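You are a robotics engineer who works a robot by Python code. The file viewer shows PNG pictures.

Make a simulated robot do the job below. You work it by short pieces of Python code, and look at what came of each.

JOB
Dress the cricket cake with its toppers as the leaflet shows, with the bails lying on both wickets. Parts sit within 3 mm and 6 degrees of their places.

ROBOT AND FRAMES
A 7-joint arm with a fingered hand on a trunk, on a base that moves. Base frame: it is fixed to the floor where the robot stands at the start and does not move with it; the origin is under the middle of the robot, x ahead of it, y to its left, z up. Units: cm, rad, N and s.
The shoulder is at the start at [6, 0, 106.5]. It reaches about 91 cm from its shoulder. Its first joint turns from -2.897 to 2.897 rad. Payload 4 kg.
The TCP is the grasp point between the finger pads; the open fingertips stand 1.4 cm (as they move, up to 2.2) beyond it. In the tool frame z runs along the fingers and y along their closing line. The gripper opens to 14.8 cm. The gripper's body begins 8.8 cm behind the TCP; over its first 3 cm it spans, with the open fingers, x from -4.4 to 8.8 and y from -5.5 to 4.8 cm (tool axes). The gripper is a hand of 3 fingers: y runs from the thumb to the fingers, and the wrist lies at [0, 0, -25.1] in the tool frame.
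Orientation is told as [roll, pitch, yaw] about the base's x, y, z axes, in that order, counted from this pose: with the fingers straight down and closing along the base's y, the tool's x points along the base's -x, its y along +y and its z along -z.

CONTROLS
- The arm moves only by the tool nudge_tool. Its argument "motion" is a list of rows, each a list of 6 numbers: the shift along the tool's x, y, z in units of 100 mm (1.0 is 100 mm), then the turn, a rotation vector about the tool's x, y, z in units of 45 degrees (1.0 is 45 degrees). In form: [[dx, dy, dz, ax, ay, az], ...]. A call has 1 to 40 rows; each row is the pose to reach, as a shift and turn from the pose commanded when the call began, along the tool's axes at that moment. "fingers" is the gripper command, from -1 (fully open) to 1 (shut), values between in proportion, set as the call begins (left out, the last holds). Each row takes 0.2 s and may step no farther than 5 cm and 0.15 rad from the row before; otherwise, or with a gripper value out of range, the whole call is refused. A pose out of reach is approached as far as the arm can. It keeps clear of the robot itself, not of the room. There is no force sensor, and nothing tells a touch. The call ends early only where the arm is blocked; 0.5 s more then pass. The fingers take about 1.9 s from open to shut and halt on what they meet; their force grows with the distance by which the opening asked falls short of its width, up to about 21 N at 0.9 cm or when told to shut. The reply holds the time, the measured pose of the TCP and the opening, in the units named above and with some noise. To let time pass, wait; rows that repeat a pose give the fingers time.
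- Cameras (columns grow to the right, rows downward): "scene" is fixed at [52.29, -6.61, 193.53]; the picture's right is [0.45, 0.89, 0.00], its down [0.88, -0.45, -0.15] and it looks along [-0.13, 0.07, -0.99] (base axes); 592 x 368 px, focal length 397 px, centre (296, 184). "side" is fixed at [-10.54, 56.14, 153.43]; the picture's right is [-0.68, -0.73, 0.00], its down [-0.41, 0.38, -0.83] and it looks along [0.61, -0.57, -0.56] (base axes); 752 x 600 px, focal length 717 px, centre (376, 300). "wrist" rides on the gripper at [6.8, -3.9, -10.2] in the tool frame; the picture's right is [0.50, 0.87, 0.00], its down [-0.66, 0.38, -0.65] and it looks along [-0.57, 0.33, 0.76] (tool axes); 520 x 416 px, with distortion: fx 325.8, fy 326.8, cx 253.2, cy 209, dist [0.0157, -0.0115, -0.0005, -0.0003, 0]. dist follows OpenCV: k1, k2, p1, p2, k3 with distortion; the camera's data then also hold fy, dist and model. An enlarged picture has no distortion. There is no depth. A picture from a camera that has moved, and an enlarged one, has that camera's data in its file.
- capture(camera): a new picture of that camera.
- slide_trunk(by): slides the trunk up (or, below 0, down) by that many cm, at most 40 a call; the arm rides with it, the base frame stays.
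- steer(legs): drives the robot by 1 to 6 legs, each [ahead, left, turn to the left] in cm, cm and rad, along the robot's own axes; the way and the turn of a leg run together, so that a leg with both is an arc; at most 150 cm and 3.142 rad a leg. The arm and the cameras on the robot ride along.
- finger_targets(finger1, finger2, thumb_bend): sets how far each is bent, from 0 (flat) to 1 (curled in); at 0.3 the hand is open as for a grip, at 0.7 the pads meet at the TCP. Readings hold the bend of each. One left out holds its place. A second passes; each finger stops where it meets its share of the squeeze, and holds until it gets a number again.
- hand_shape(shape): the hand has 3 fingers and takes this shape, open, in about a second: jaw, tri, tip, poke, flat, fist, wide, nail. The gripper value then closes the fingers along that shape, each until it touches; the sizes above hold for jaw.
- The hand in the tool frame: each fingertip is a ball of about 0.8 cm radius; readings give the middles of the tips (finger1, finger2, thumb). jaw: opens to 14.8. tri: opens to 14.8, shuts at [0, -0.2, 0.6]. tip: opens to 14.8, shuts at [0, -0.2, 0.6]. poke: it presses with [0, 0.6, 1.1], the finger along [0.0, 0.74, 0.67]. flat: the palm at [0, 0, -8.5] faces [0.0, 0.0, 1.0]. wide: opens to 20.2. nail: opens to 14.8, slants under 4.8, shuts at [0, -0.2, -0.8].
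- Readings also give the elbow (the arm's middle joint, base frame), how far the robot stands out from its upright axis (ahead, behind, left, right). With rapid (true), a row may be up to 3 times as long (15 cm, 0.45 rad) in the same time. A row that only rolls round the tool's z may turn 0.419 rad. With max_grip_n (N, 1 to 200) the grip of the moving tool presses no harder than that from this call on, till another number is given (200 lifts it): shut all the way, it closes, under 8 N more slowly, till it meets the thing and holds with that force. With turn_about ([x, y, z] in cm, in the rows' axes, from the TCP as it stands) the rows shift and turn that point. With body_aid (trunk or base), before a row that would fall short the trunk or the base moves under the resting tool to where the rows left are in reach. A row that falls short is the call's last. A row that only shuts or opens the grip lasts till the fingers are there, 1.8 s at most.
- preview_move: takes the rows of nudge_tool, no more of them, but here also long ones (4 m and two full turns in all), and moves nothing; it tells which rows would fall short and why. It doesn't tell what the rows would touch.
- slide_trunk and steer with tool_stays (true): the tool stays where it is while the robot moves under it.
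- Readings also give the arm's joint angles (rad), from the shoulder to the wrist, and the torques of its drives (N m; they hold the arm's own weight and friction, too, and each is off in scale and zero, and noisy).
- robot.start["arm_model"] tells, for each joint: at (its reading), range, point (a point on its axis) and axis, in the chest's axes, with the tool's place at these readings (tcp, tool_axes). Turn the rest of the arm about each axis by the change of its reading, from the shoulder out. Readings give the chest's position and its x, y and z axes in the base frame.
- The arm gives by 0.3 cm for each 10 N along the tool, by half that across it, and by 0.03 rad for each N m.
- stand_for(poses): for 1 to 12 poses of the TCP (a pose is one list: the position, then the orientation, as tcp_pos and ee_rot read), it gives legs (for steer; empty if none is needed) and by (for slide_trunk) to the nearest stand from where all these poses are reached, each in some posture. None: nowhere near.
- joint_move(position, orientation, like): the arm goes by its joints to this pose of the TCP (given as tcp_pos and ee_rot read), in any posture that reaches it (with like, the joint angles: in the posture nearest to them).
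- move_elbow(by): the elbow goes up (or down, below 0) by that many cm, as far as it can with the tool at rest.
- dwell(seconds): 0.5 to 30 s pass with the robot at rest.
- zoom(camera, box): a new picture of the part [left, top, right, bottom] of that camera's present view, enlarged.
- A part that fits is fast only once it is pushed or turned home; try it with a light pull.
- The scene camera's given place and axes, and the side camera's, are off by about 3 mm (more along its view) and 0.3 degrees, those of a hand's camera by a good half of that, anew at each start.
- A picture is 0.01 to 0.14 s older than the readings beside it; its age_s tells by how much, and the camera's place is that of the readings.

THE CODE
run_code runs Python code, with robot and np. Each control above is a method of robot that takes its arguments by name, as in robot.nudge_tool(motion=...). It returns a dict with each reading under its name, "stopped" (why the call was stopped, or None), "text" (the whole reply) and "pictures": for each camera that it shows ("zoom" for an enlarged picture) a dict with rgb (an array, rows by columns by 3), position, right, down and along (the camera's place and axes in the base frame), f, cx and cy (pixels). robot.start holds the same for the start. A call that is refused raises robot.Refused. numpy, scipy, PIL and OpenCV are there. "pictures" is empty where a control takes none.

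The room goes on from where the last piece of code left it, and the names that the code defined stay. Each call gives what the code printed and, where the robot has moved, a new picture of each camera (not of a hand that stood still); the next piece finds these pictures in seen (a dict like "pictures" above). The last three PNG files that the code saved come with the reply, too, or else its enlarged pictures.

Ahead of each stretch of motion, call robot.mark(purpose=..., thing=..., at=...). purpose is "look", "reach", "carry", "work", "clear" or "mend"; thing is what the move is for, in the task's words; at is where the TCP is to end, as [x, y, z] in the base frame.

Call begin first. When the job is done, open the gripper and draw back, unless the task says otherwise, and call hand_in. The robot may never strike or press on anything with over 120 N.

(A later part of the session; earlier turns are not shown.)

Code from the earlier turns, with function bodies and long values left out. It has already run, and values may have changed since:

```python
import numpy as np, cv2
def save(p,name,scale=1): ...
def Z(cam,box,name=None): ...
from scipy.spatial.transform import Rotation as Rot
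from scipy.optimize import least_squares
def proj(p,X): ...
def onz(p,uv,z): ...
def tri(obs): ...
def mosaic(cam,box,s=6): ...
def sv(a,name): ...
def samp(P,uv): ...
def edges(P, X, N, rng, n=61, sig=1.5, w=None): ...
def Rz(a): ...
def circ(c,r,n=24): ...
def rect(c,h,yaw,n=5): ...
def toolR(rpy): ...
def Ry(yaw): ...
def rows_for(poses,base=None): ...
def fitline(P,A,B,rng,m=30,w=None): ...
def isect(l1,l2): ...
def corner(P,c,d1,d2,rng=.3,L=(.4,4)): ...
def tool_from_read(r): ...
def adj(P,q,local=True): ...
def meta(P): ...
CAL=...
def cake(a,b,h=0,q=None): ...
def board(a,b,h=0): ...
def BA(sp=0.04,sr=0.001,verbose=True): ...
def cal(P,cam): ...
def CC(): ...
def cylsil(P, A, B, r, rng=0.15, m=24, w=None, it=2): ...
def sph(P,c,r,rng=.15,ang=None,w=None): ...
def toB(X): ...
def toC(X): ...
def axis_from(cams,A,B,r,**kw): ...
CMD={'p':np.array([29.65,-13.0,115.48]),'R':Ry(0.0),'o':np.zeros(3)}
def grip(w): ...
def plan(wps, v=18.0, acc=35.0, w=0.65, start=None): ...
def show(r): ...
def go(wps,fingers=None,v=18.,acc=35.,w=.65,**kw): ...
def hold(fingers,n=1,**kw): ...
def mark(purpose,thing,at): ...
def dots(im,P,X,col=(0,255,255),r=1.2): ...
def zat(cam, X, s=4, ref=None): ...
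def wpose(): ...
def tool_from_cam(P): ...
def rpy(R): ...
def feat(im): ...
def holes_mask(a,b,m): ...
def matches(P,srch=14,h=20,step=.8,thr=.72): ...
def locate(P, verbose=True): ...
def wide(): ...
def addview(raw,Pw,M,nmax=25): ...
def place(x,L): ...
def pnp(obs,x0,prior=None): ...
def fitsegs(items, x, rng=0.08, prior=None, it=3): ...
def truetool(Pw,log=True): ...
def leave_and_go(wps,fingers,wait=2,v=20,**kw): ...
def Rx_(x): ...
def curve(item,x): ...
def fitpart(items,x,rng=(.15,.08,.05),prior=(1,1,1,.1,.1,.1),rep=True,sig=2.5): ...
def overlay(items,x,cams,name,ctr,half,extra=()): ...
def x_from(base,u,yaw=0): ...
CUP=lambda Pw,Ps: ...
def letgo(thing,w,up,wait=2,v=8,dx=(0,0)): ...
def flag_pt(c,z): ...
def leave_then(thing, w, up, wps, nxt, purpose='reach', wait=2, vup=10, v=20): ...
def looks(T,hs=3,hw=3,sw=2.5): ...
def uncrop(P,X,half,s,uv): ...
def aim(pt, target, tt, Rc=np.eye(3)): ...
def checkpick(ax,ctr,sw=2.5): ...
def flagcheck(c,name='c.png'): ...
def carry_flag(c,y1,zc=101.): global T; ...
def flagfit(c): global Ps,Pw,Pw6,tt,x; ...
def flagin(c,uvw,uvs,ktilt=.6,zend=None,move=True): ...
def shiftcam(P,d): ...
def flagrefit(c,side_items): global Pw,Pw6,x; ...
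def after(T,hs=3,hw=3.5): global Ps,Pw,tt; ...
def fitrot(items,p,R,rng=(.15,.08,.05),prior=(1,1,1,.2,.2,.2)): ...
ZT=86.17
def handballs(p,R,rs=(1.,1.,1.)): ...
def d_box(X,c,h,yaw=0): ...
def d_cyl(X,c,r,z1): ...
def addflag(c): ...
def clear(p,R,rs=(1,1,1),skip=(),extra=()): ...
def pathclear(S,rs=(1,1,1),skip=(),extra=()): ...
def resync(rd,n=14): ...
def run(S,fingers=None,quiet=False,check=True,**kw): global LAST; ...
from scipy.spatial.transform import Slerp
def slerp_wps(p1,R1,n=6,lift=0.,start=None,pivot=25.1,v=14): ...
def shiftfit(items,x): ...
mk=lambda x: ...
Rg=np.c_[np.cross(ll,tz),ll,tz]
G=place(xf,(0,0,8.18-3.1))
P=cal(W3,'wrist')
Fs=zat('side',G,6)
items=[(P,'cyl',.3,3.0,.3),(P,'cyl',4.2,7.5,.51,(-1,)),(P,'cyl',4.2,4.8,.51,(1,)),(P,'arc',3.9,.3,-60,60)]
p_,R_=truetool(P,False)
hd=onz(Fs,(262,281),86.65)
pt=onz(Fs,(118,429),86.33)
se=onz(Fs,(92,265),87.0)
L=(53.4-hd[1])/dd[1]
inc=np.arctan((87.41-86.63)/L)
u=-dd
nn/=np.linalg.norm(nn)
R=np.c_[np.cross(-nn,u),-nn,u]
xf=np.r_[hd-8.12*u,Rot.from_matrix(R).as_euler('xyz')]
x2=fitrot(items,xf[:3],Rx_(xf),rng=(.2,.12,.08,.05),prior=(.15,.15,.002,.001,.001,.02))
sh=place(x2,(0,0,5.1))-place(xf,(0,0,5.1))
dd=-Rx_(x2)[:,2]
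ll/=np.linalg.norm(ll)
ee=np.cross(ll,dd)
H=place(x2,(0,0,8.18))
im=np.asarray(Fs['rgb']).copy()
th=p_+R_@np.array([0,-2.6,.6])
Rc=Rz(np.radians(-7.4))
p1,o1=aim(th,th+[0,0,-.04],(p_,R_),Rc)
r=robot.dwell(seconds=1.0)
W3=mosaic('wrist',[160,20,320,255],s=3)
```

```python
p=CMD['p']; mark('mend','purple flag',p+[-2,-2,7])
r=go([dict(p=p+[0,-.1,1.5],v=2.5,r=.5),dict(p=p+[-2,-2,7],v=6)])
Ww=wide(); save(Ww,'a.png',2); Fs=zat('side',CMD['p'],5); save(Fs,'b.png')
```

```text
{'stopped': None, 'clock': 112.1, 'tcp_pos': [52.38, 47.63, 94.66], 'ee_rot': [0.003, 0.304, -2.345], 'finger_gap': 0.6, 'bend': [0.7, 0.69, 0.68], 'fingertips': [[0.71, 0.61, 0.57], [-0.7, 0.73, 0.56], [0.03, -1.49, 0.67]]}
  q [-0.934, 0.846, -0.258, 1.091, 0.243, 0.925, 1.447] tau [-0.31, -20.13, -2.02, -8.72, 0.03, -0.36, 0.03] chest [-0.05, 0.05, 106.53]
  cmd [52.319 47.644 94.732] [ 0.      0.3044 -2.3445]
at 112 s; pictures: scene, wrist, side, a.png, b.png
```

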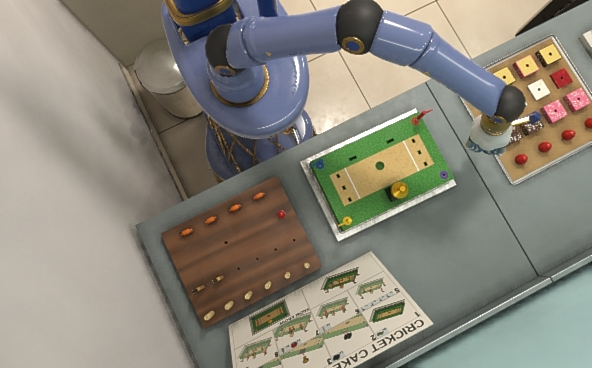

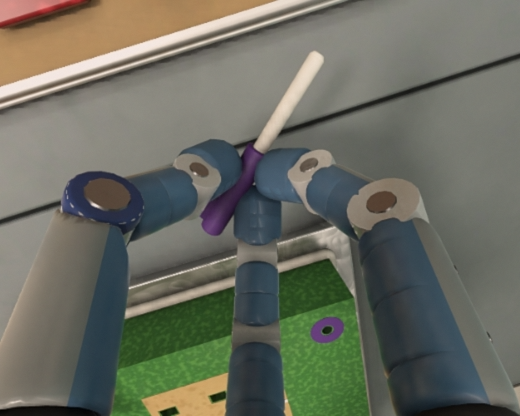

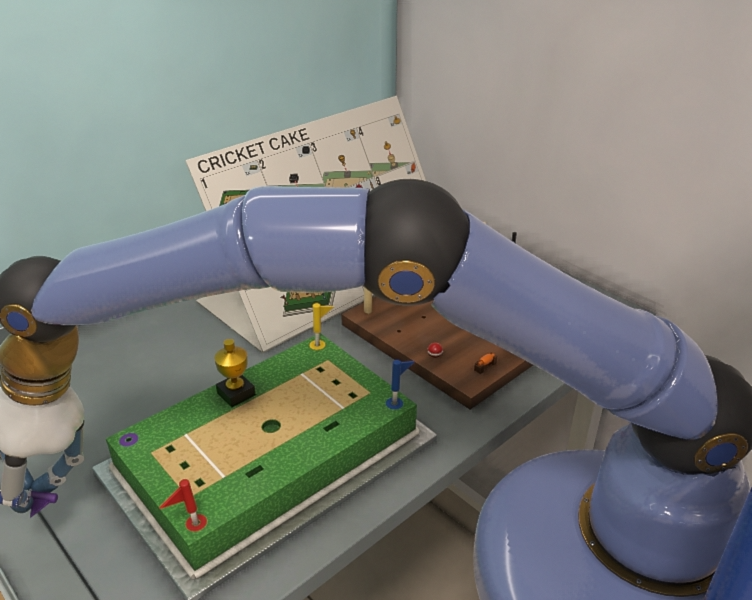

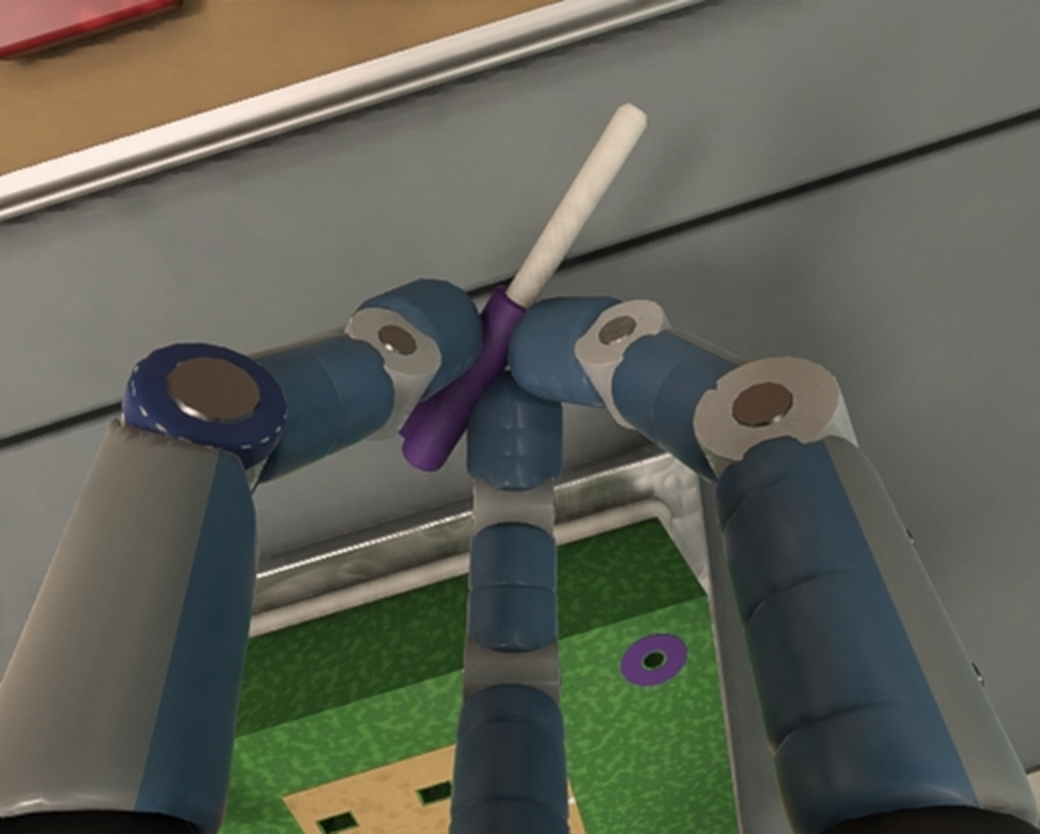

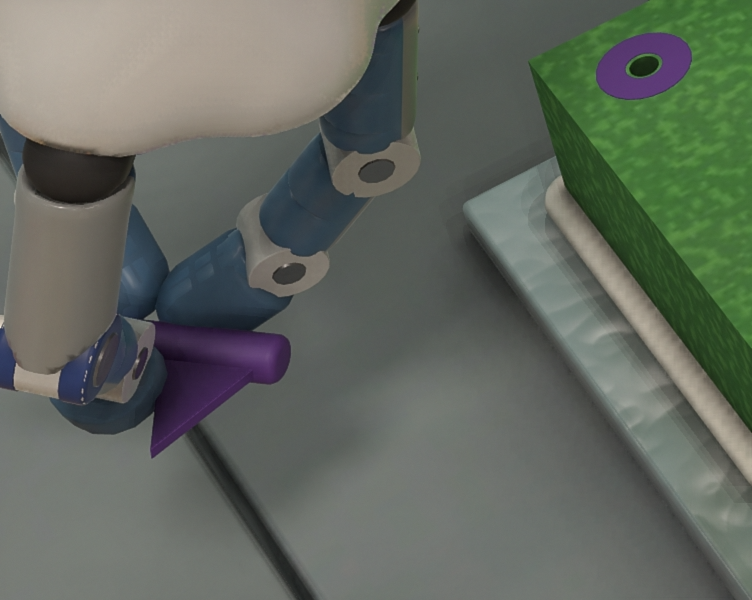

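```python
W2=mosaic('wrist',[120,260,380,416],s=2); P2=cal(W2,'wrist')
try:
    q,M=locate(P2)
except Exception as ex: print('no locate',ex); q=np.zeros(6)
W3=mosaic('wrist',[180,30,340,250],s=4); P=adj(cal(W3,'wrist'),q); p_,R_=truetool(P); Fs=zat('side',CMD['p'],6)
Rf=R_@Rg.T@Rx_(x2)
dd=R_@np.array([np.cos(.16),0,np.sin(.16)]); u=-dd; nn=R_@np.array([0,-1,.3]); nn-=u*(nn@u); nn/=np.linalg.norm(nn); Rf=np.c_[np.cross(-nn,u),-nn,u]
p0=p_+R_@np.array([0,-.45,.62])+5.15*dd
items=[(P,'cyl',.3,3.5,.3),(P,'arc',3.9,.3,-60,60),(P,'arc',-.12,.21,-40,40),(P,'cyl',6.9,7.8,.51,(-1,)),(P,'arc',7.95,.47,130,230),(Fs,'cyl',7.0,7.8,.51,(1,)),(Fs,'seg',(0,-.9,7.73),(0,-2.7,6.92))]
xh=np.r_[p0,Rot.from_matrix(Rf).as_euler('xyz')]
def showfit(items,x,cams,names):
    for C,n in zip(cams,names):
        im=np.asarray(C['rgb']).copy()
        for m in mk(x): dots(im,C,m)
        for i in items:
            if i[0] is C: dots(im,C,curve(i,x)[2],(255,255,0),.8)
        sv(im,n)
showfit(items,xh,[P,Fs],['a.png','b.png'])
```

```text
locate n 105 med err 0.0021 q [-0.0016 -0.0458  0.0758 -0.0013  0.0022 -0.0022]
true-cmd [0.065 0.222 0.016] [-0.     -0.0025 -0.0003]
at 112 s; pictures: a.png, b.png
```

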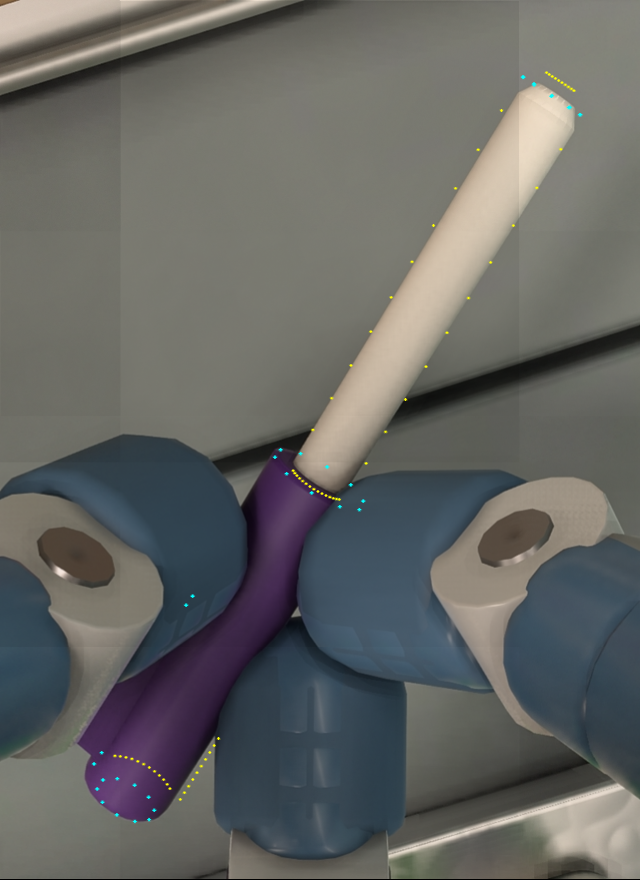

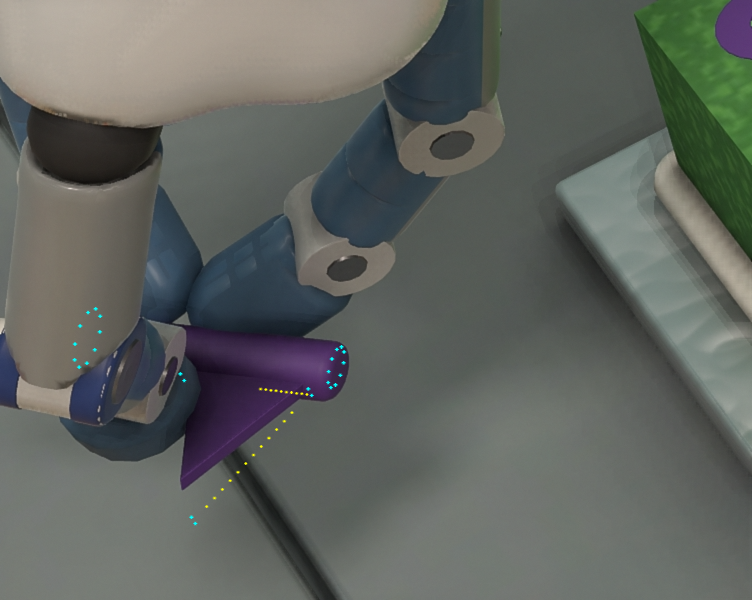

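```python
pt=tri([(Fs,(181,486)),(P,(60,640))])[0]
R1=Rot.from_rotvec(Rx_(xh)[:,2]*-.35).as_matrix()@Rx_(xh); R2=Rot.from_rotvec(Rx_(xh)[:,2]*.35).as_matrix()@Rx_(xh)
Rf=min((R1,R2),key=lambda R:np.linalg.norm(proj(Fs,xh[:3]+R@[0,-2.96,6.79])-(181,486)))
items=[(P,'cyl',.4,3.5,.3),(P,'arc',3.88,.3,-60,60),(P,'arc',0.02,.2,130,230),(P,'cyl',6.9,7.8,.51,(-1,)),(Fs,'cyl',5.8,7.8,.51,(-1,)),(Fs,'arc',8.08,.44,130,230)]
xh=fitrot(items,xh[:3],Rf,rng=(.15,.1,.06,.05),prior=(.2,.2,.2,.1,.1,.1))
best=min(np.linspace(-.5,.5,201),key=lambda a:np.linalg.norm(proj(Fs,xh[:3]+Rx_(xh)@Rz(a)@[0,-2.96,6.79])-(181,486)))
Rf=Rx_(xh)@Rz(best); xh=np.r_[xh[:3],Rot.from_matrix(Rf).as_euler('xyz')]
Rf_t=R_.T@Rf; pf_t=R_.T@(xh[:3]-p_); print('tip in tool',pf_t.round(3),'axis',Rf_t[:,2].round(3),'pennant',-Rf_t[:,1].round(3),'at thumb',(pf_t+Rf_t[:,2]*5.1).round(2))
showfit(items,xh,[P,Fs],['a.png','b.png'])
```

```text
res [0.005, 0.003, 0.002, 0.004, 0.008, 0.02]
tip in tool [ 5.155 -0.47   1.309] axis [-0.991 -0.001 -0.136] pennant [ 0.012 -0.997 -0.082] at thumb [ 0.1  -0.47  0.61]
at 112 s; pictures: a.png, b.png
```

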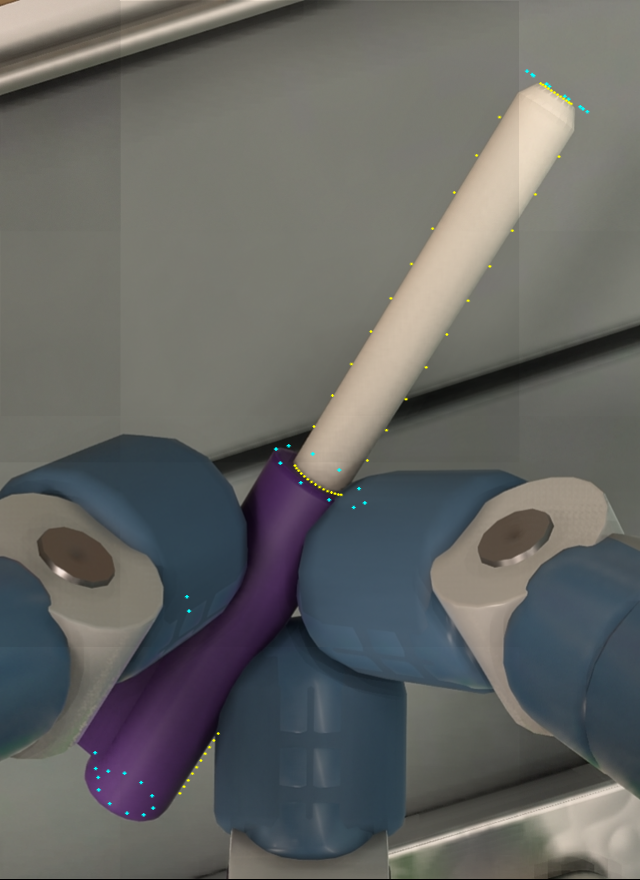

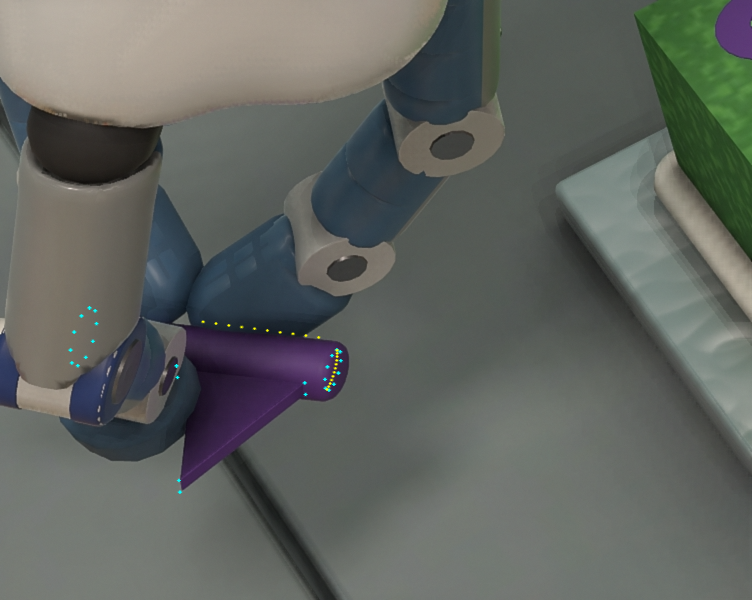

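```python
T=cake(8,14)
def upright(hdeg,ax):
    R=toolR([0,-np.pi/2+.136,np.radians(hdeg)]); u=R@ax; return Rot.from_rotvec(np.cross(u,[0,0,1])).as_matrix()@R
flagballs=[('flag',pf_t+Rf_t@[0,0,z],.3 if z<3.9 else .5) for z in(0.3,2,4,6,7.8)]+[('penn',pf_t+Rf_t@[0,-2.7,6.8],.3)]
for hdeg in(-40,-43):
    Ri=upright(hdeg,Rf_t[:,2]); pi_=T+[0,0,1.0]-Ri@pf_t+[-.03,-.2,0]
    print(hdeg,pi_.round(2),'inserted',clear(pi_+[0.03,.2,-2.4],Ri,(.9,.9,1.5)))
    for piv,lift in[(25,0),(12,2),(0,3)]:
        wps=slerp_wps(pi_+[0,0,3],Ri,n=8,lift=lift,pivot=piv,v=14); wps.append(dict(p=pi_,o=wps[-1]['o'],v=4))
        S=plan(wps,v=14,w=.6); t=robot.preview_move(motion=rows_for([(q[:3],toolR(q[3:])) for q in S]+[(pi_+[0,0,-2.5],Ri)]))['text'].split('\nfingertips')[0]
        print('  ',piv,len(S),pathclear(S,(.9,.9,1.5),extra=flagballs),t,'max z',S[:,2].max().round(1),S[len(S)//2].round(2))
```

```text
-40 [54.23 36.57 98.47] inserted {'table': (1.74, 'cam'), 'cake': (0.37, 'cam'), 'cakeboard': (0.82, 'cam')}
   25 26 {'cake': (-2.54, 'flag', 12.5), 'cakeboard': (1.13, 'flag', 9.0), 'table': (2.15, 'flag', 9.0), 'red': (1.33, 'cam', 21.0)} every row is in reach max z 100.6 [51.56 32.86 95.52  0.53 -0.89 -1.57]
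   12 26 {'cake': (0.22, 'cam', 26.0), 'red': (1.64, 'cam', 23.0)} every row is in reach max z 101.1 [52.69 36.47 99.28  0.53 -0.91 -1.56]
   0 26 {'red': (1.82, 'cam', 23.5), 'cake': (0.22, 'cam', 26.0)} would fall short: row 7, 8, 9, 10, 11, 12, 13, 14, 15, 16, 17, 18, 19, 20, 21, 22, 23 (row 7: the arm is stretched; short by 1.0 cm and 0.14 rad; another posture of the arm reaches the last pose; with body_aid the robot looks for a place from which the rows are in reach) max z 102.0 [ 53.68  39.78 101.94   0.53  -0.91  -1.56]
-43 [54.27 36.58 98.47] inserted {'table': (1.74, 'cam'), 'cake': (0.64, 'f11'), 'cakeboard': (1.02, 'cam')}
   25 26 {'cake': (-2.52, 'flag', 13.0), 'cakeboard': (1.02, 'flag', 9.0), 'table': (2.03, 'flag', 9.0), 'red': (1.84, 'cam', 21.0)} every row is in reach max z 100.6 [51.36 33.06 95.34  0.51 -0.89 -1.6 ]
   12 25 {'cake': (0.84, 'cam', 25.0), 'red': (2.19, 'cam', 22.0)} every row is in reach max z 101.1 [52.47 36.75 98.95  0.51 -0.85 -1.61]
   0 25 {'red': (2.36, 'cam', 22.5), 'cake': (0.84, 'cam', 25.0)} would fall short: row 6, 7, 8, 9, 10, 11, 12, 13, 14, 15, 16, 17, 18, 19, 20, 21, 22, 23, 24, 25, 26 (row 6: the arm is stretched; short by 0.8 cm and 0.105 rad; another posture of the arm reaches the last pose; with body_aid the robot looks for a place from which the rows are in reach) max z 102.0 [ 53.65  40.11 101.88   0.51  -0.86  -1.61]
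at 112 s; pictures: scene, wrist, side
```

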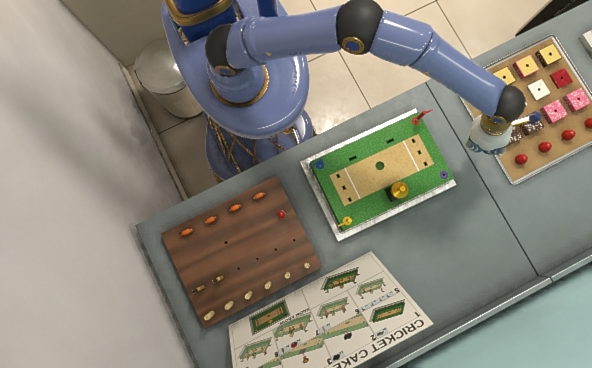

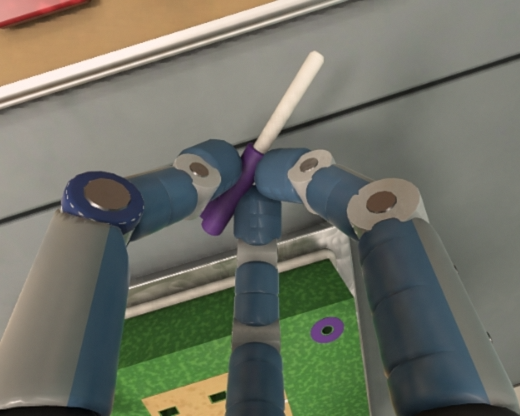

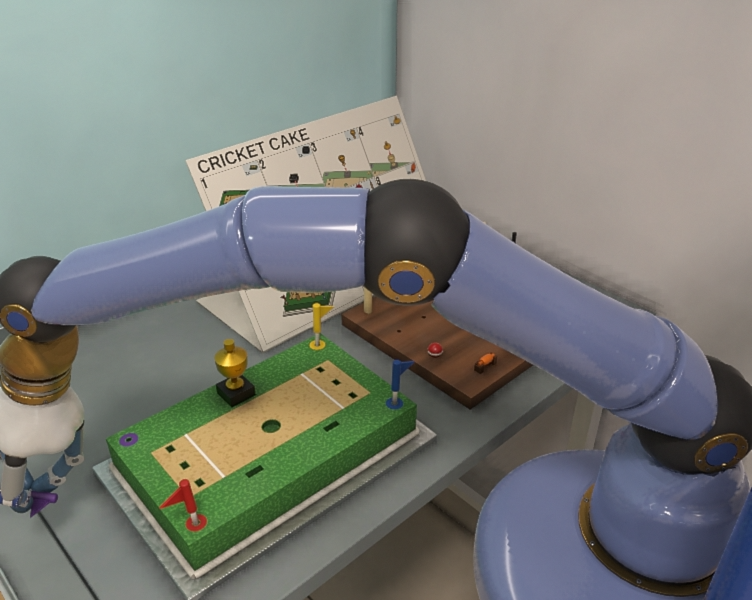

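```python
Ri=upright(-46,Rf_t[:,2]); pi_=T+[0,0,1.1]-Ri@pf_t+[-.03,-.2,0]
wps=slerp_wps(pi_+[0,0,3],Ri,n=8,lift=2,pivot=12,v=14); wps.append(dict(p=pi_,o=wps[-1]['o'],v=4))
S=plan(wps,v=14,w=.6); pc=pathclear(S,(.9,.9,1.5),extra=flagballs); print(pc,clear(pi_+[0.03,.2,-2.5],Ri,(.9,.9,1.5)))
assert all(v[0]>.8 for v in pc.values())
mark('mend','purple flag',pi_+[0,0,-2.5]); r=run(S)
Ps=zat('side',T+[0,0,3.5],5); save(Ps,'b.png'); Pc=zat('scene',T+[0,0,3.5],6); save(Pc,'c.png',1.5); Ww=wide(); save(Ww,'a.png',2)
```

```text
{'cake': (1.1, 'flag', 25.0), 'red': (2.77, 'cam', 22.0)} {'table': (1.74, 'cam'), 'cake': (0.65, 'f11'), 'cakeboard': (1.32, 'cam')}
{'stopped': None, 'clock': 117.5, 'tcp_pos': [54.29, 36.56, 98.57], 'ee_rot': [0.03, -1.431, -0.835], 'finger_gap': 0.56, 'bend': [0.7, 0.69, 0.68], 'fingertips': [[0.71, 0.61, 0.57], [-0.7, 0.73, 0.56], [0.03, -1.49, 0.67]]}
  q [-1.297, 1.285, -0.614, 0.88, -0.782, 1.527, 0.442] tau [-0.02, -22.07, -5.25, -5.78, -1.0, 0.37, -0.04] chest [-0.06, 0.05, 106.53]
  cmd [54.308 36.581 98.57 ] [-0.0067 -1.4342 -0.7962]
at 117 s; pictures: scene, wrist, side, b.png, c.png, a.png
```

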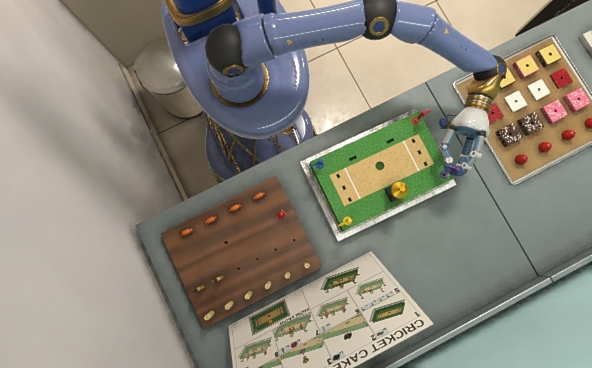

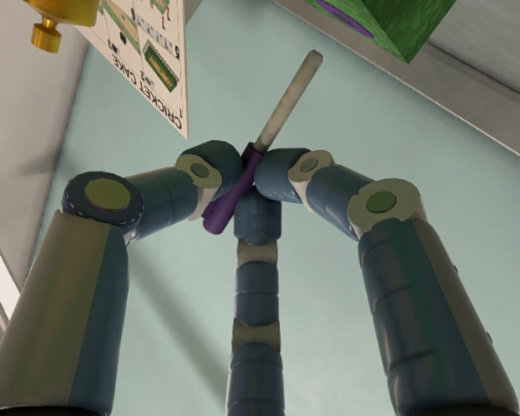

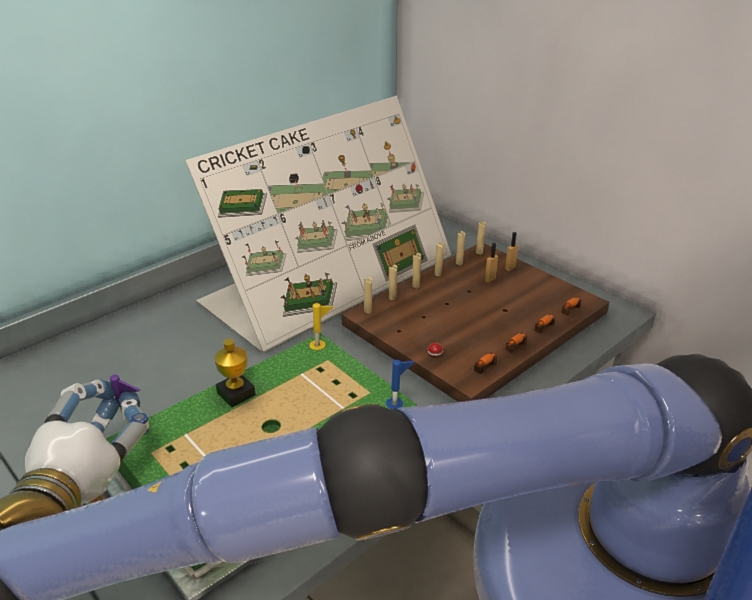

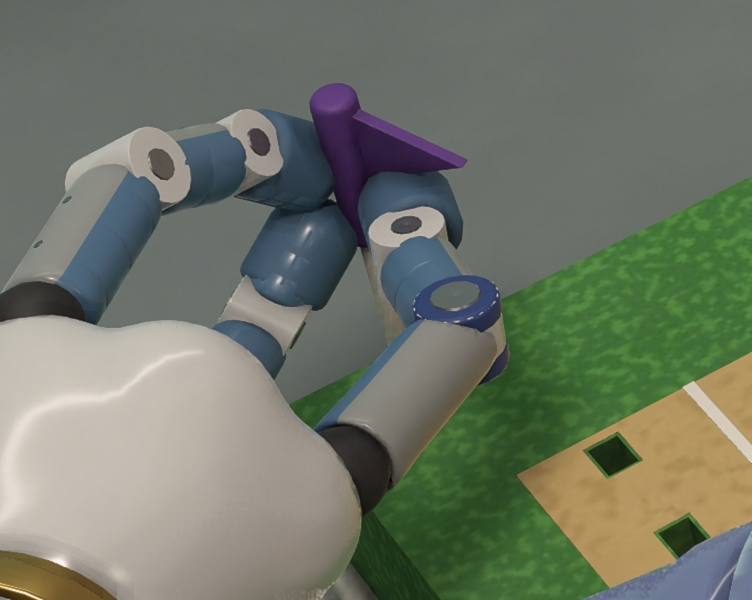

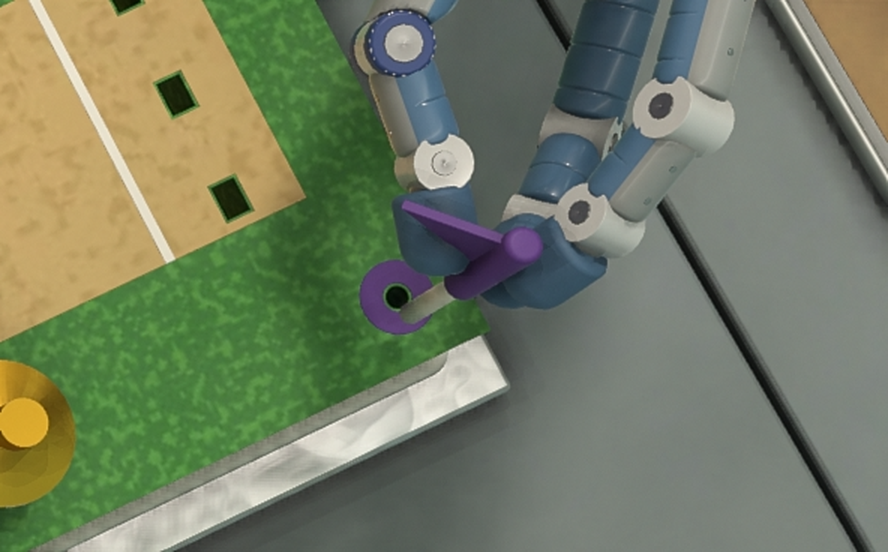

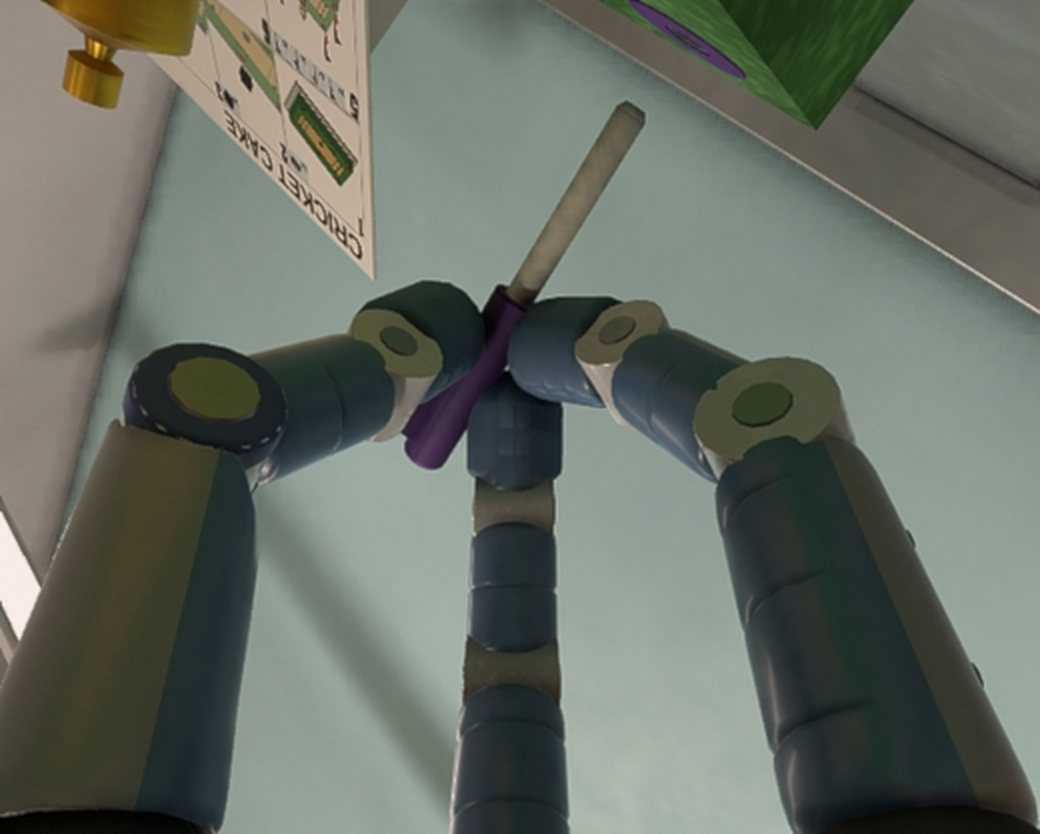

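```python
def campoints(P,obs,sp=.12,sr=.002):
    f=lambda q:np.r_[np.concatenate([(proj(adj(P,q),X)-uv)*np.linalg.norm(X-P['position'])/P['f'] for X,uv in obs])/.015,q/np.r_[[sp]*3,[sr]*3]]
    s=least_squares(f,np.zeros(6),x_scale=[.1]*3+[.003]*3); print('cam res',(s.fun[:-6]*.015).round(3),s.x.round(4)); return s.x
def camedges(P,items,rng=(.2,.1,.05),sp=.12,sr=.002,q=None):
    # items in the cake's frame
    xc=np.r_[CAL['cake'][:3],0,0,CAL['cake'][3]]; q=np.zeros(6) if q is None else q
    for g in rng:
        D=[]; Pq=adj(P,q)
        for X,Tn in items:
            N=np.cross(Tn,X-Pq['position']); N/=np.linalg.norm(N,axis=1,keepdims=True); off,st=edges(Pq,X,N,g,sig=2)
            uv=proj(Pq,X+off[:,None]*N); n2=proj(Pq,X+.01*N)-proj(Pq,X); sc=np.linalg.norm(n2,axis=1)/.01; n2/=np.linalg.norm(n2,axis=1,keepdims=True); D.append((X,uv,n2,sc))
        f=lambda q:np.r_[np.concatenate([((proj(adj(P,q),X)-uv)*n2).sum(1)/sc for X,uv,n2,sc in D])/.02,q/np.r_[[sp]*3,[sr]*3]]
        s=least_squares(f,q,loss='cauchy',x_scale=[.1]*3+[.003]*3); q=s.x
    print('cam edges',[round(float(np.median(np.abs(((proj(adj(P,q),X)-uv)*n2).sum(1)/sc))),3) for X,uv,n2,sc in D],q.round(4)); return q
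def seg(A,B,n=14): return A+(B-A)*np.linspace(0,1,n)[:,None],np.tile(B-A,(n,1))
def arc(c,r,a0,a1,n=20):
    t=np.radians(np.linspace(a0,a1,n)); return c+r*np.c_[np.cos(t),np.sin(t),0*t],np.c_[-np.sin(t),np.cos(t),0*t]
def wrist_low():
    W=mosaic('wrist',[0,0,470,250],s=3); P=cal(W,'wrist')
    return P
P=wrist_low()
KN=cake(6.70,.013,8.27)
its=[seg(cake(10,15.8,0),cake(10,12,0)),seg(cake(10,16,-.2),cake(10,16,-2)),seg(cake(9.8,16,0),cake(7.6,16,0)),arc(T,1.1,0,330,24)]
q=campoints(P,[(cake(10,16,0),np.array([817,129])*1.5),(T,np.array([686,38.5])*1.5),(KN,np.array([90,97])*1.5)])
q=camedges(P,its,rng=(.08,.05),q=q); Pw=adj(P,q); tt=truetool(Pw)
im=np.asarray(P['rgb']).copy()
for X,_ in its: dots(im,Pw,X,(255,255,0),.8)
dots(im,Pw,circ(KN,.65,12),(255,255,0),.8)
xh=np.r_[tt[0]+tt[1]@pf_t,Rot.from_matrix(tt[1]@Rf_t).as_euler('xyz')]
tip,e=tri([(Pw,np.array([633,105])*1.5),(Pc,np.array([408,316])/1.5)]); head,e2=tri([(Ps,(334,100)),(Pc,np.array([523,244])/1.5)]); print('tip',toC(tip),e,'head',toC(head),e2,'guess',toC(xh[:3]),toC(place(xh,(0,0,8.1))))
u=(head-tip)/np.linalg.norm(head-tip); Rf=Rot.from_rotvec(np.cross(Rx_(xh)[:,2],u)).as_matrix()@Rx_(xh)
items=[(Pw,'cyl',.4,3.5,.3),(Pw,'arc',3.88,.3,-60,60),(Pw,'arc',0.02,.2,130,230),(Pw,'cyl',6.9,7.8,.51,(-1,)),(Pc,'cyl',.4,3.0,.3),(Pc,'cyl',4.3,7.8,.51,(1,)),(Ps,'cyl',7.2,7.9,.51,(-1,))]
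xh=fitrot(items,tip,Rf,rng=(.1,.07,.05),prior=(.2,.2,.2,.1,.1,.001)); print('tip',toC(xh[:3]),'axis',Rx_(xh)[:,2])
for i in items:
    if i[0] is Pw: dots(im,Pw,curve(i,xh)[2],(0,255,255),.8)
sv(im,'a.png'); overlay(items,xh,[Pc,Ps],'b.png',place(xh,(0,0,4)),3.5,[circ(T,.34,12),place(xh,circ((0,0,.2),.3,8)),place(xh,circ((0,0,8.0),.5,12))])
```

```text
cam res [-0.016  0.026  0.015 -0.016  0.001 -0.01 ] [ 0.0416 -0.057   0.0384  0.0021 -0.0026  0.0052]
cam edges [0.003, 0.0, 0.007, 0.02] [ 0.0004 -0.0342 -0.001   0.     -0.0007  0.0022]
true-cmd [0.007 0.045 0.081] [ 0.0068 -0.0023 -0.0026]
tip [ 8.59431566 13.47877118  1.23886037] [0.0165279293171604, 0.01652792931714459] head [ 8.07685175 13.74039257  9.3354806 ] [0.005840791613561164, 0.005840791613567735] guess [ 7.99061429 13.88082571  1.17602461] [ 7.97360001 13.82498743  9.27581428]
res [0.003, 0.026, 0.002, 0.004, 0.006, 0.003, 0.005]
tip [ 8.57731513 13.52743404  1.16002678] axis [-0.05389587  0.02768209  0.99816278]
at 117 s; pictures: a.png, b.png
```

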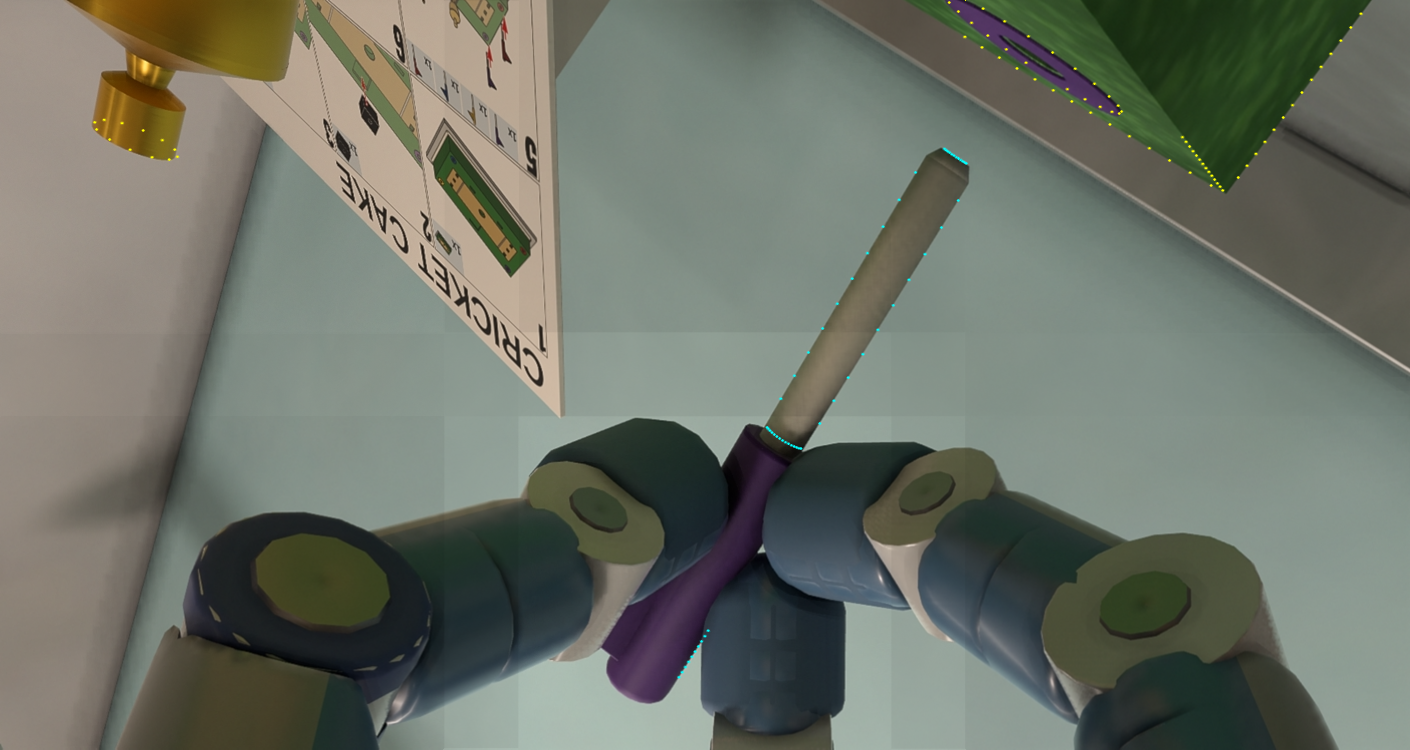

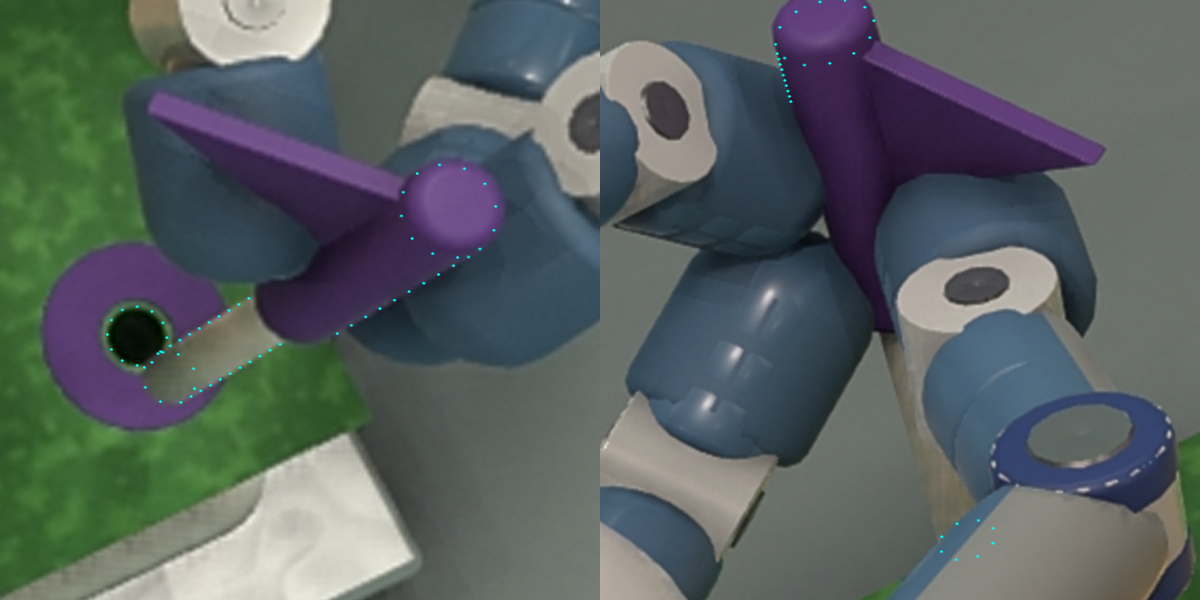

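```python
def go_to(p1,R1,v=1.5,via=None,w=.15):
    # short straight move by slerp
    p0,Ra=CMD['p'],CMD['R']; ang=Rot.from_matrix(R1@Ra.T).magnitude(); n=int(max(2,np.ceil(max(np.linalg.norm(p1-p0)/v,ang/w)/.2))); sl=Slerp([0,1],Rot.from_matrix([Ra,R1])); S=[]
    for t in np.linspace(0,1,n+1)[1:]:
        s=t*t*(3-2*t)*.5+.5*t; o=rpy(sl(s).as_matrix()); o[2]+=2*np.pi*np.round((CMD['o'][2]-o[2])/(2*np.pi)); S.append(np.r_[p0+(p1-p0)*s,o])
    return run(np.array(S))
u=Rx_(xh)[:,2]; Rc=Rot.from_rotvec(np.cross(u,[0,0,1])).as_matrix()
p1,o1=aim(xh[:3],T+[0,0,.33],tt,Rc); print(p1,o1,clear(p1+[0,0,-1.9],toolR(o1),(.9,.9,1.5)))
Rf_t=tt[1].T@Rx_(xh); pf_t=tt[1].T@(xh[:3]-tt[0])
r=go_to(p1,toolR(o1))
def measure_low():
    global Pw,Ps,Pc,tt,xh
    Ps=zat('side',T+[0,0,3.5],6); Pc=zat('scene',T+[0,0,3],6); P=wrist_low()
    its=[seg(cake(10,15.8,0),cake(10,12,0)),seg(cake(10,16,-.2),cake(10,16,-2)),seg(cake(9.8,16,0),cake(7.6,16,0)),arc(T,1.1,0,330,24),(KN+np.c_[np.zeros((6,2)),np.linspace(-.9,-.1,6)]+.65*np.array([.87,.5,0]),np.tile([0,0,1.],(6,1))),(KN+np.c_[np.zeros((6,2)),np.linspace(-.9,-.1,6)]-.65*np.array([.87,.5,0]),np.tile([0,0,1.],(6,1)))]
    q=camedges(P,its,rng=(.2,.1,.05)); Pw=adj(P,q); tt=truetool(Pw); im=np.asarray(P['rgb']).copy()
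    for X,_ in its: dots(im,Pw,X,(255,255,0),.8)
    items=[(Pw,'cyl',.4,3.5,.3),(Pw,'arc',0.02,.2,130,230),(Pw,'cyl',6.9,7.8,.51,(-1,)),(Pc,'cyl',.8,3.0,.3),(Pc,'cyl',4.3,7.8,.51,(1,)),(Ps,'cyl',7.2,7.9,.51,(-1,))]
    xh=fitrot(items,tt[0]+tt[1]@pf_t,tt[1]@Rf_t,rng=(.15,.1,.07,.05),prior=(.2,.2,.2,.1,.1,.001)); print('tip',toC(xh[:3]),'axis',Rx_(xh)[:,2],'in hand',(tt[1].T@(xh[:3]-tt[0])-pf_t).round(3))
    for i in items:
        if i[0] is Pw: dots(im,Pw,curve(i,xh)[2],(0,255,255),.8)
    sv(im,'a.png'); overlay(items,xh,[Pc,Ps],'b.png',place(xh,(0,0,4)),3.5,[circ(T,.34,12),place(xh,circ((0,0,.2),.3,8)),place(xh,circ((0,0,8.0),.5,12))])
measure_low()
```

```text
[54.03241326 36.92277256 97.79636912] [-0.10568066 -1.37574412 -0.69854707] {'table': (2.34, 'cam'), 'cake': (0.65, 'f11'), 'cakeboard': (1.97, 'cam')}
{'stopped': None, 'clock': 118.4, 'tcp_pos': [54.06, 37.02, 97.79], 'ee_rot': [-0.103, -1.379, -0.702], 'finger_gap': 0.56, 'bend': [0.7, 0.69, 0.68], 'fingertips': [[0.71, 0.61, 0.57], [-0.7, 0.73, 0.56], [0.03, -1.49, 0.67]]}
  q [-1.283, 1.279, -0.588, 0.857, -0.757, 1.529, 0.407] tau [-0.08, -21.62, -5.07, -5.77, -1.05, 0.35, 0.03] chest [-0.06, 0.06, 106.53]
  cmd [54.032 36.923 97.796] [-0.1057 -1.3757 -0.6985]
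cam edges [0.002, 0.001, 0.006, 0.015, 0.006, 0.004] [ 0.0356 -0.0457  0.1524 -0.0006  0.0009  0.0009]
true-cmd [0.169 0.057 0.05 ] [-0.0018 -0.0016 -0.0028]
res [0.004, 0.003, 0.006, 0.004, 0.004, 0.003]
tip [ 8.13046349 13.98922002  0.30969922] axis [0.00191714 0.00590197 0.99998075] in hand [ 0.004 -0.007 -0.034]
at 118 s; pictures: scene, wrist, side, a.png, b.png
```

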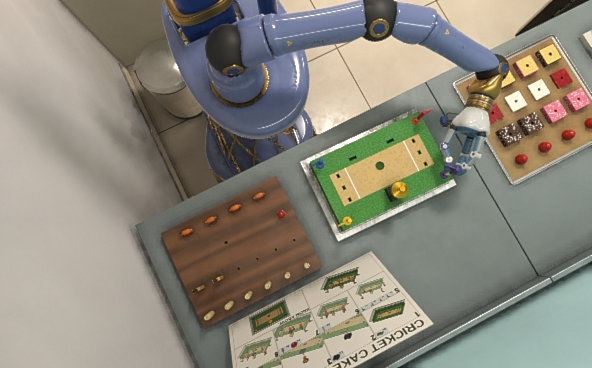

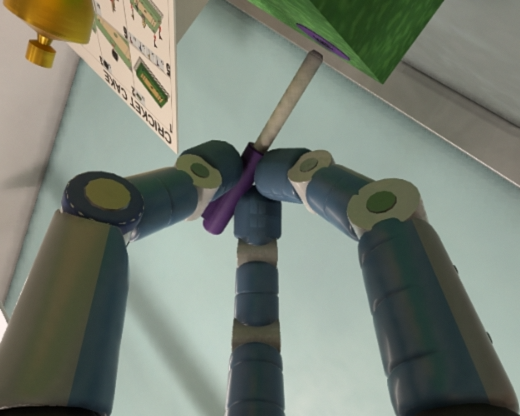

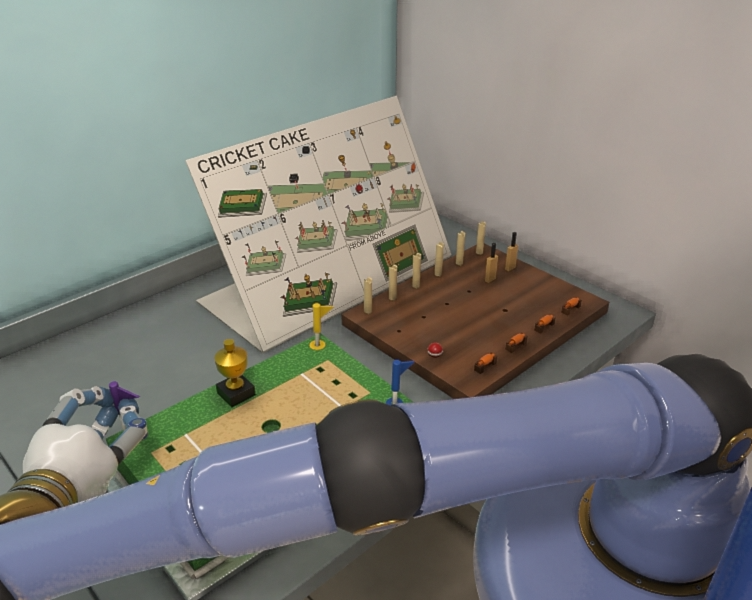

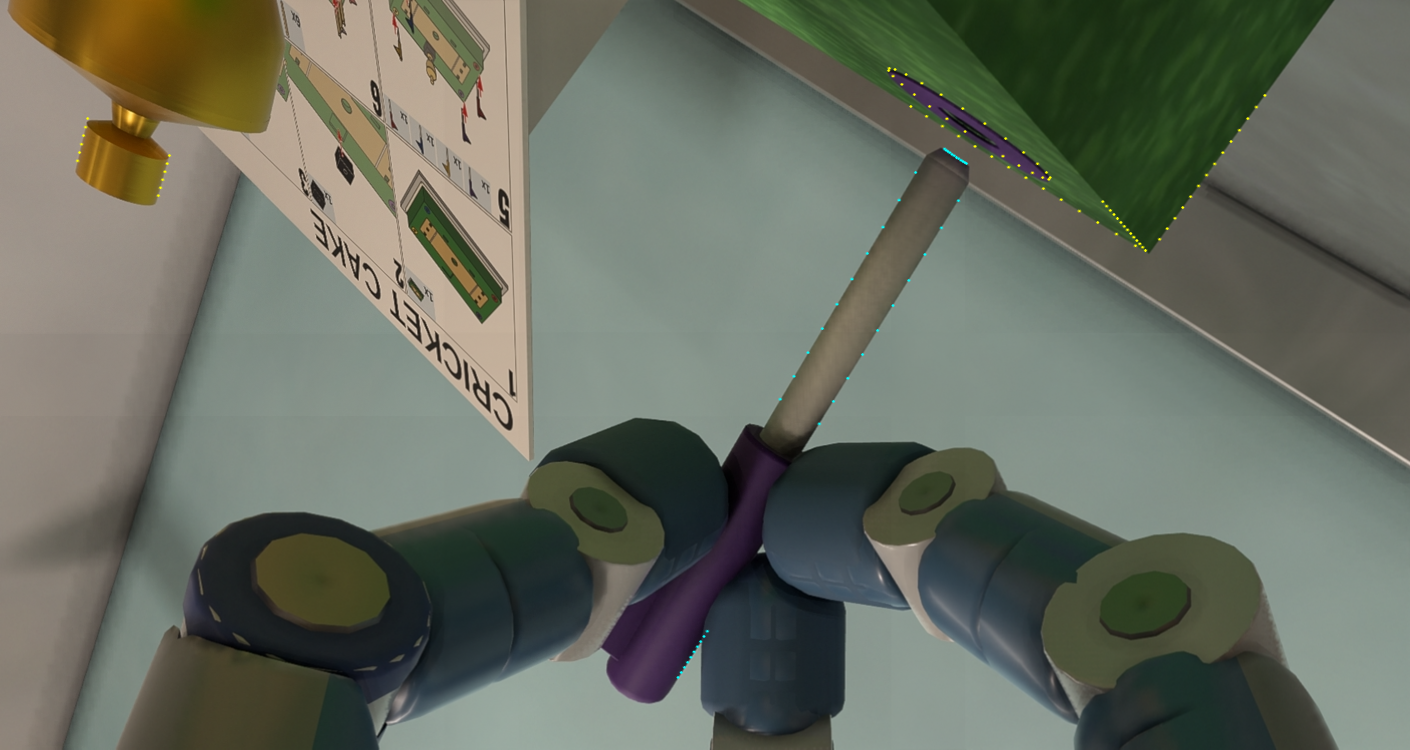

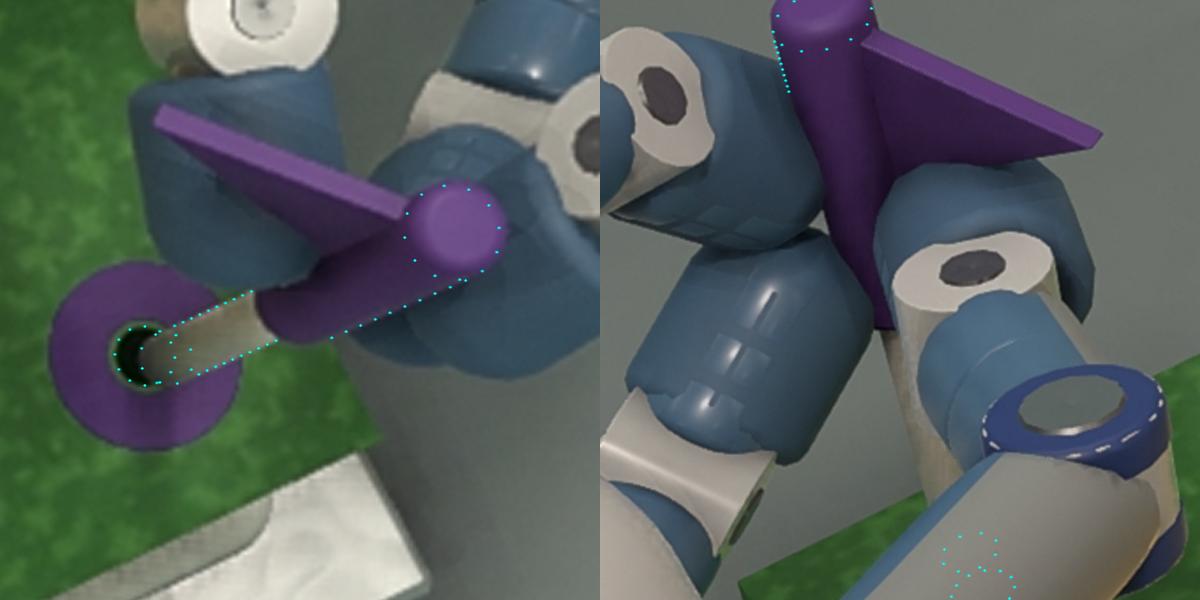

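```python
Rf_t=tt[1].T@Rx_(xh); pf_t=tt[1].T@(xh[:3]-tt[0])
d=T-xh[:3]; p=CMD['p']; o=CMD['o']
S=np.array([np.r_[p+[d[0]*a,d[1]*a,z],o] for a,z in[(1,-.04),(1,-.1),(1,-.25),(1,-.42),(1,-.58),(1,-.7)]])
r=run(S); measure_low()
```

```text
{'stopped': None, 'clock': 120.1, 'tcp_pos': [53.91, 36.97, 97.12], 'ee_rot': [-0.104, -1.379, -0.699], 'finger_gap': 0.53, 'bend': [0.7, 0.69, 0.68], 'fingertips': [[0.71, 0.61, 0.57], [-0.7, 0.73, 0.56], [0.03, -1.49, 0.67]]}
  q [-1.286, 1.288, -0.585, 0.862, -0.754, 1.525, 0.421] tau [0.22, -21.01, -4.97, -6.33, -0.99, 0.49, -0.01] chest [-0.05, 0.05, 106.53]
  cmd [53.902 36.937 97.096] [-0.1057 -1.3757 -0.6985]
cam edges [0.018, 0.026, 0.008, 0.019, 0.011, 0.017] [-0.0303 -0.1771 -0.3768 -0.0315 -0.0002 -0.0133]
true-cmd [-0.271  0.518  0.04 ] [-0.0297 -0.0197  0.0092]
res [0.008, 0.026, 0.042, 0.027, 0.021, 0.01]
tip [ 7.67749941 14.33239892 -0.36675595] axis [-0.0165278   0.02042357  0.9996548 ] in hand [ 0.002  0.031 -0.004]
at 120 s; pictures: scene, wrist, side, a.png, b.png
```

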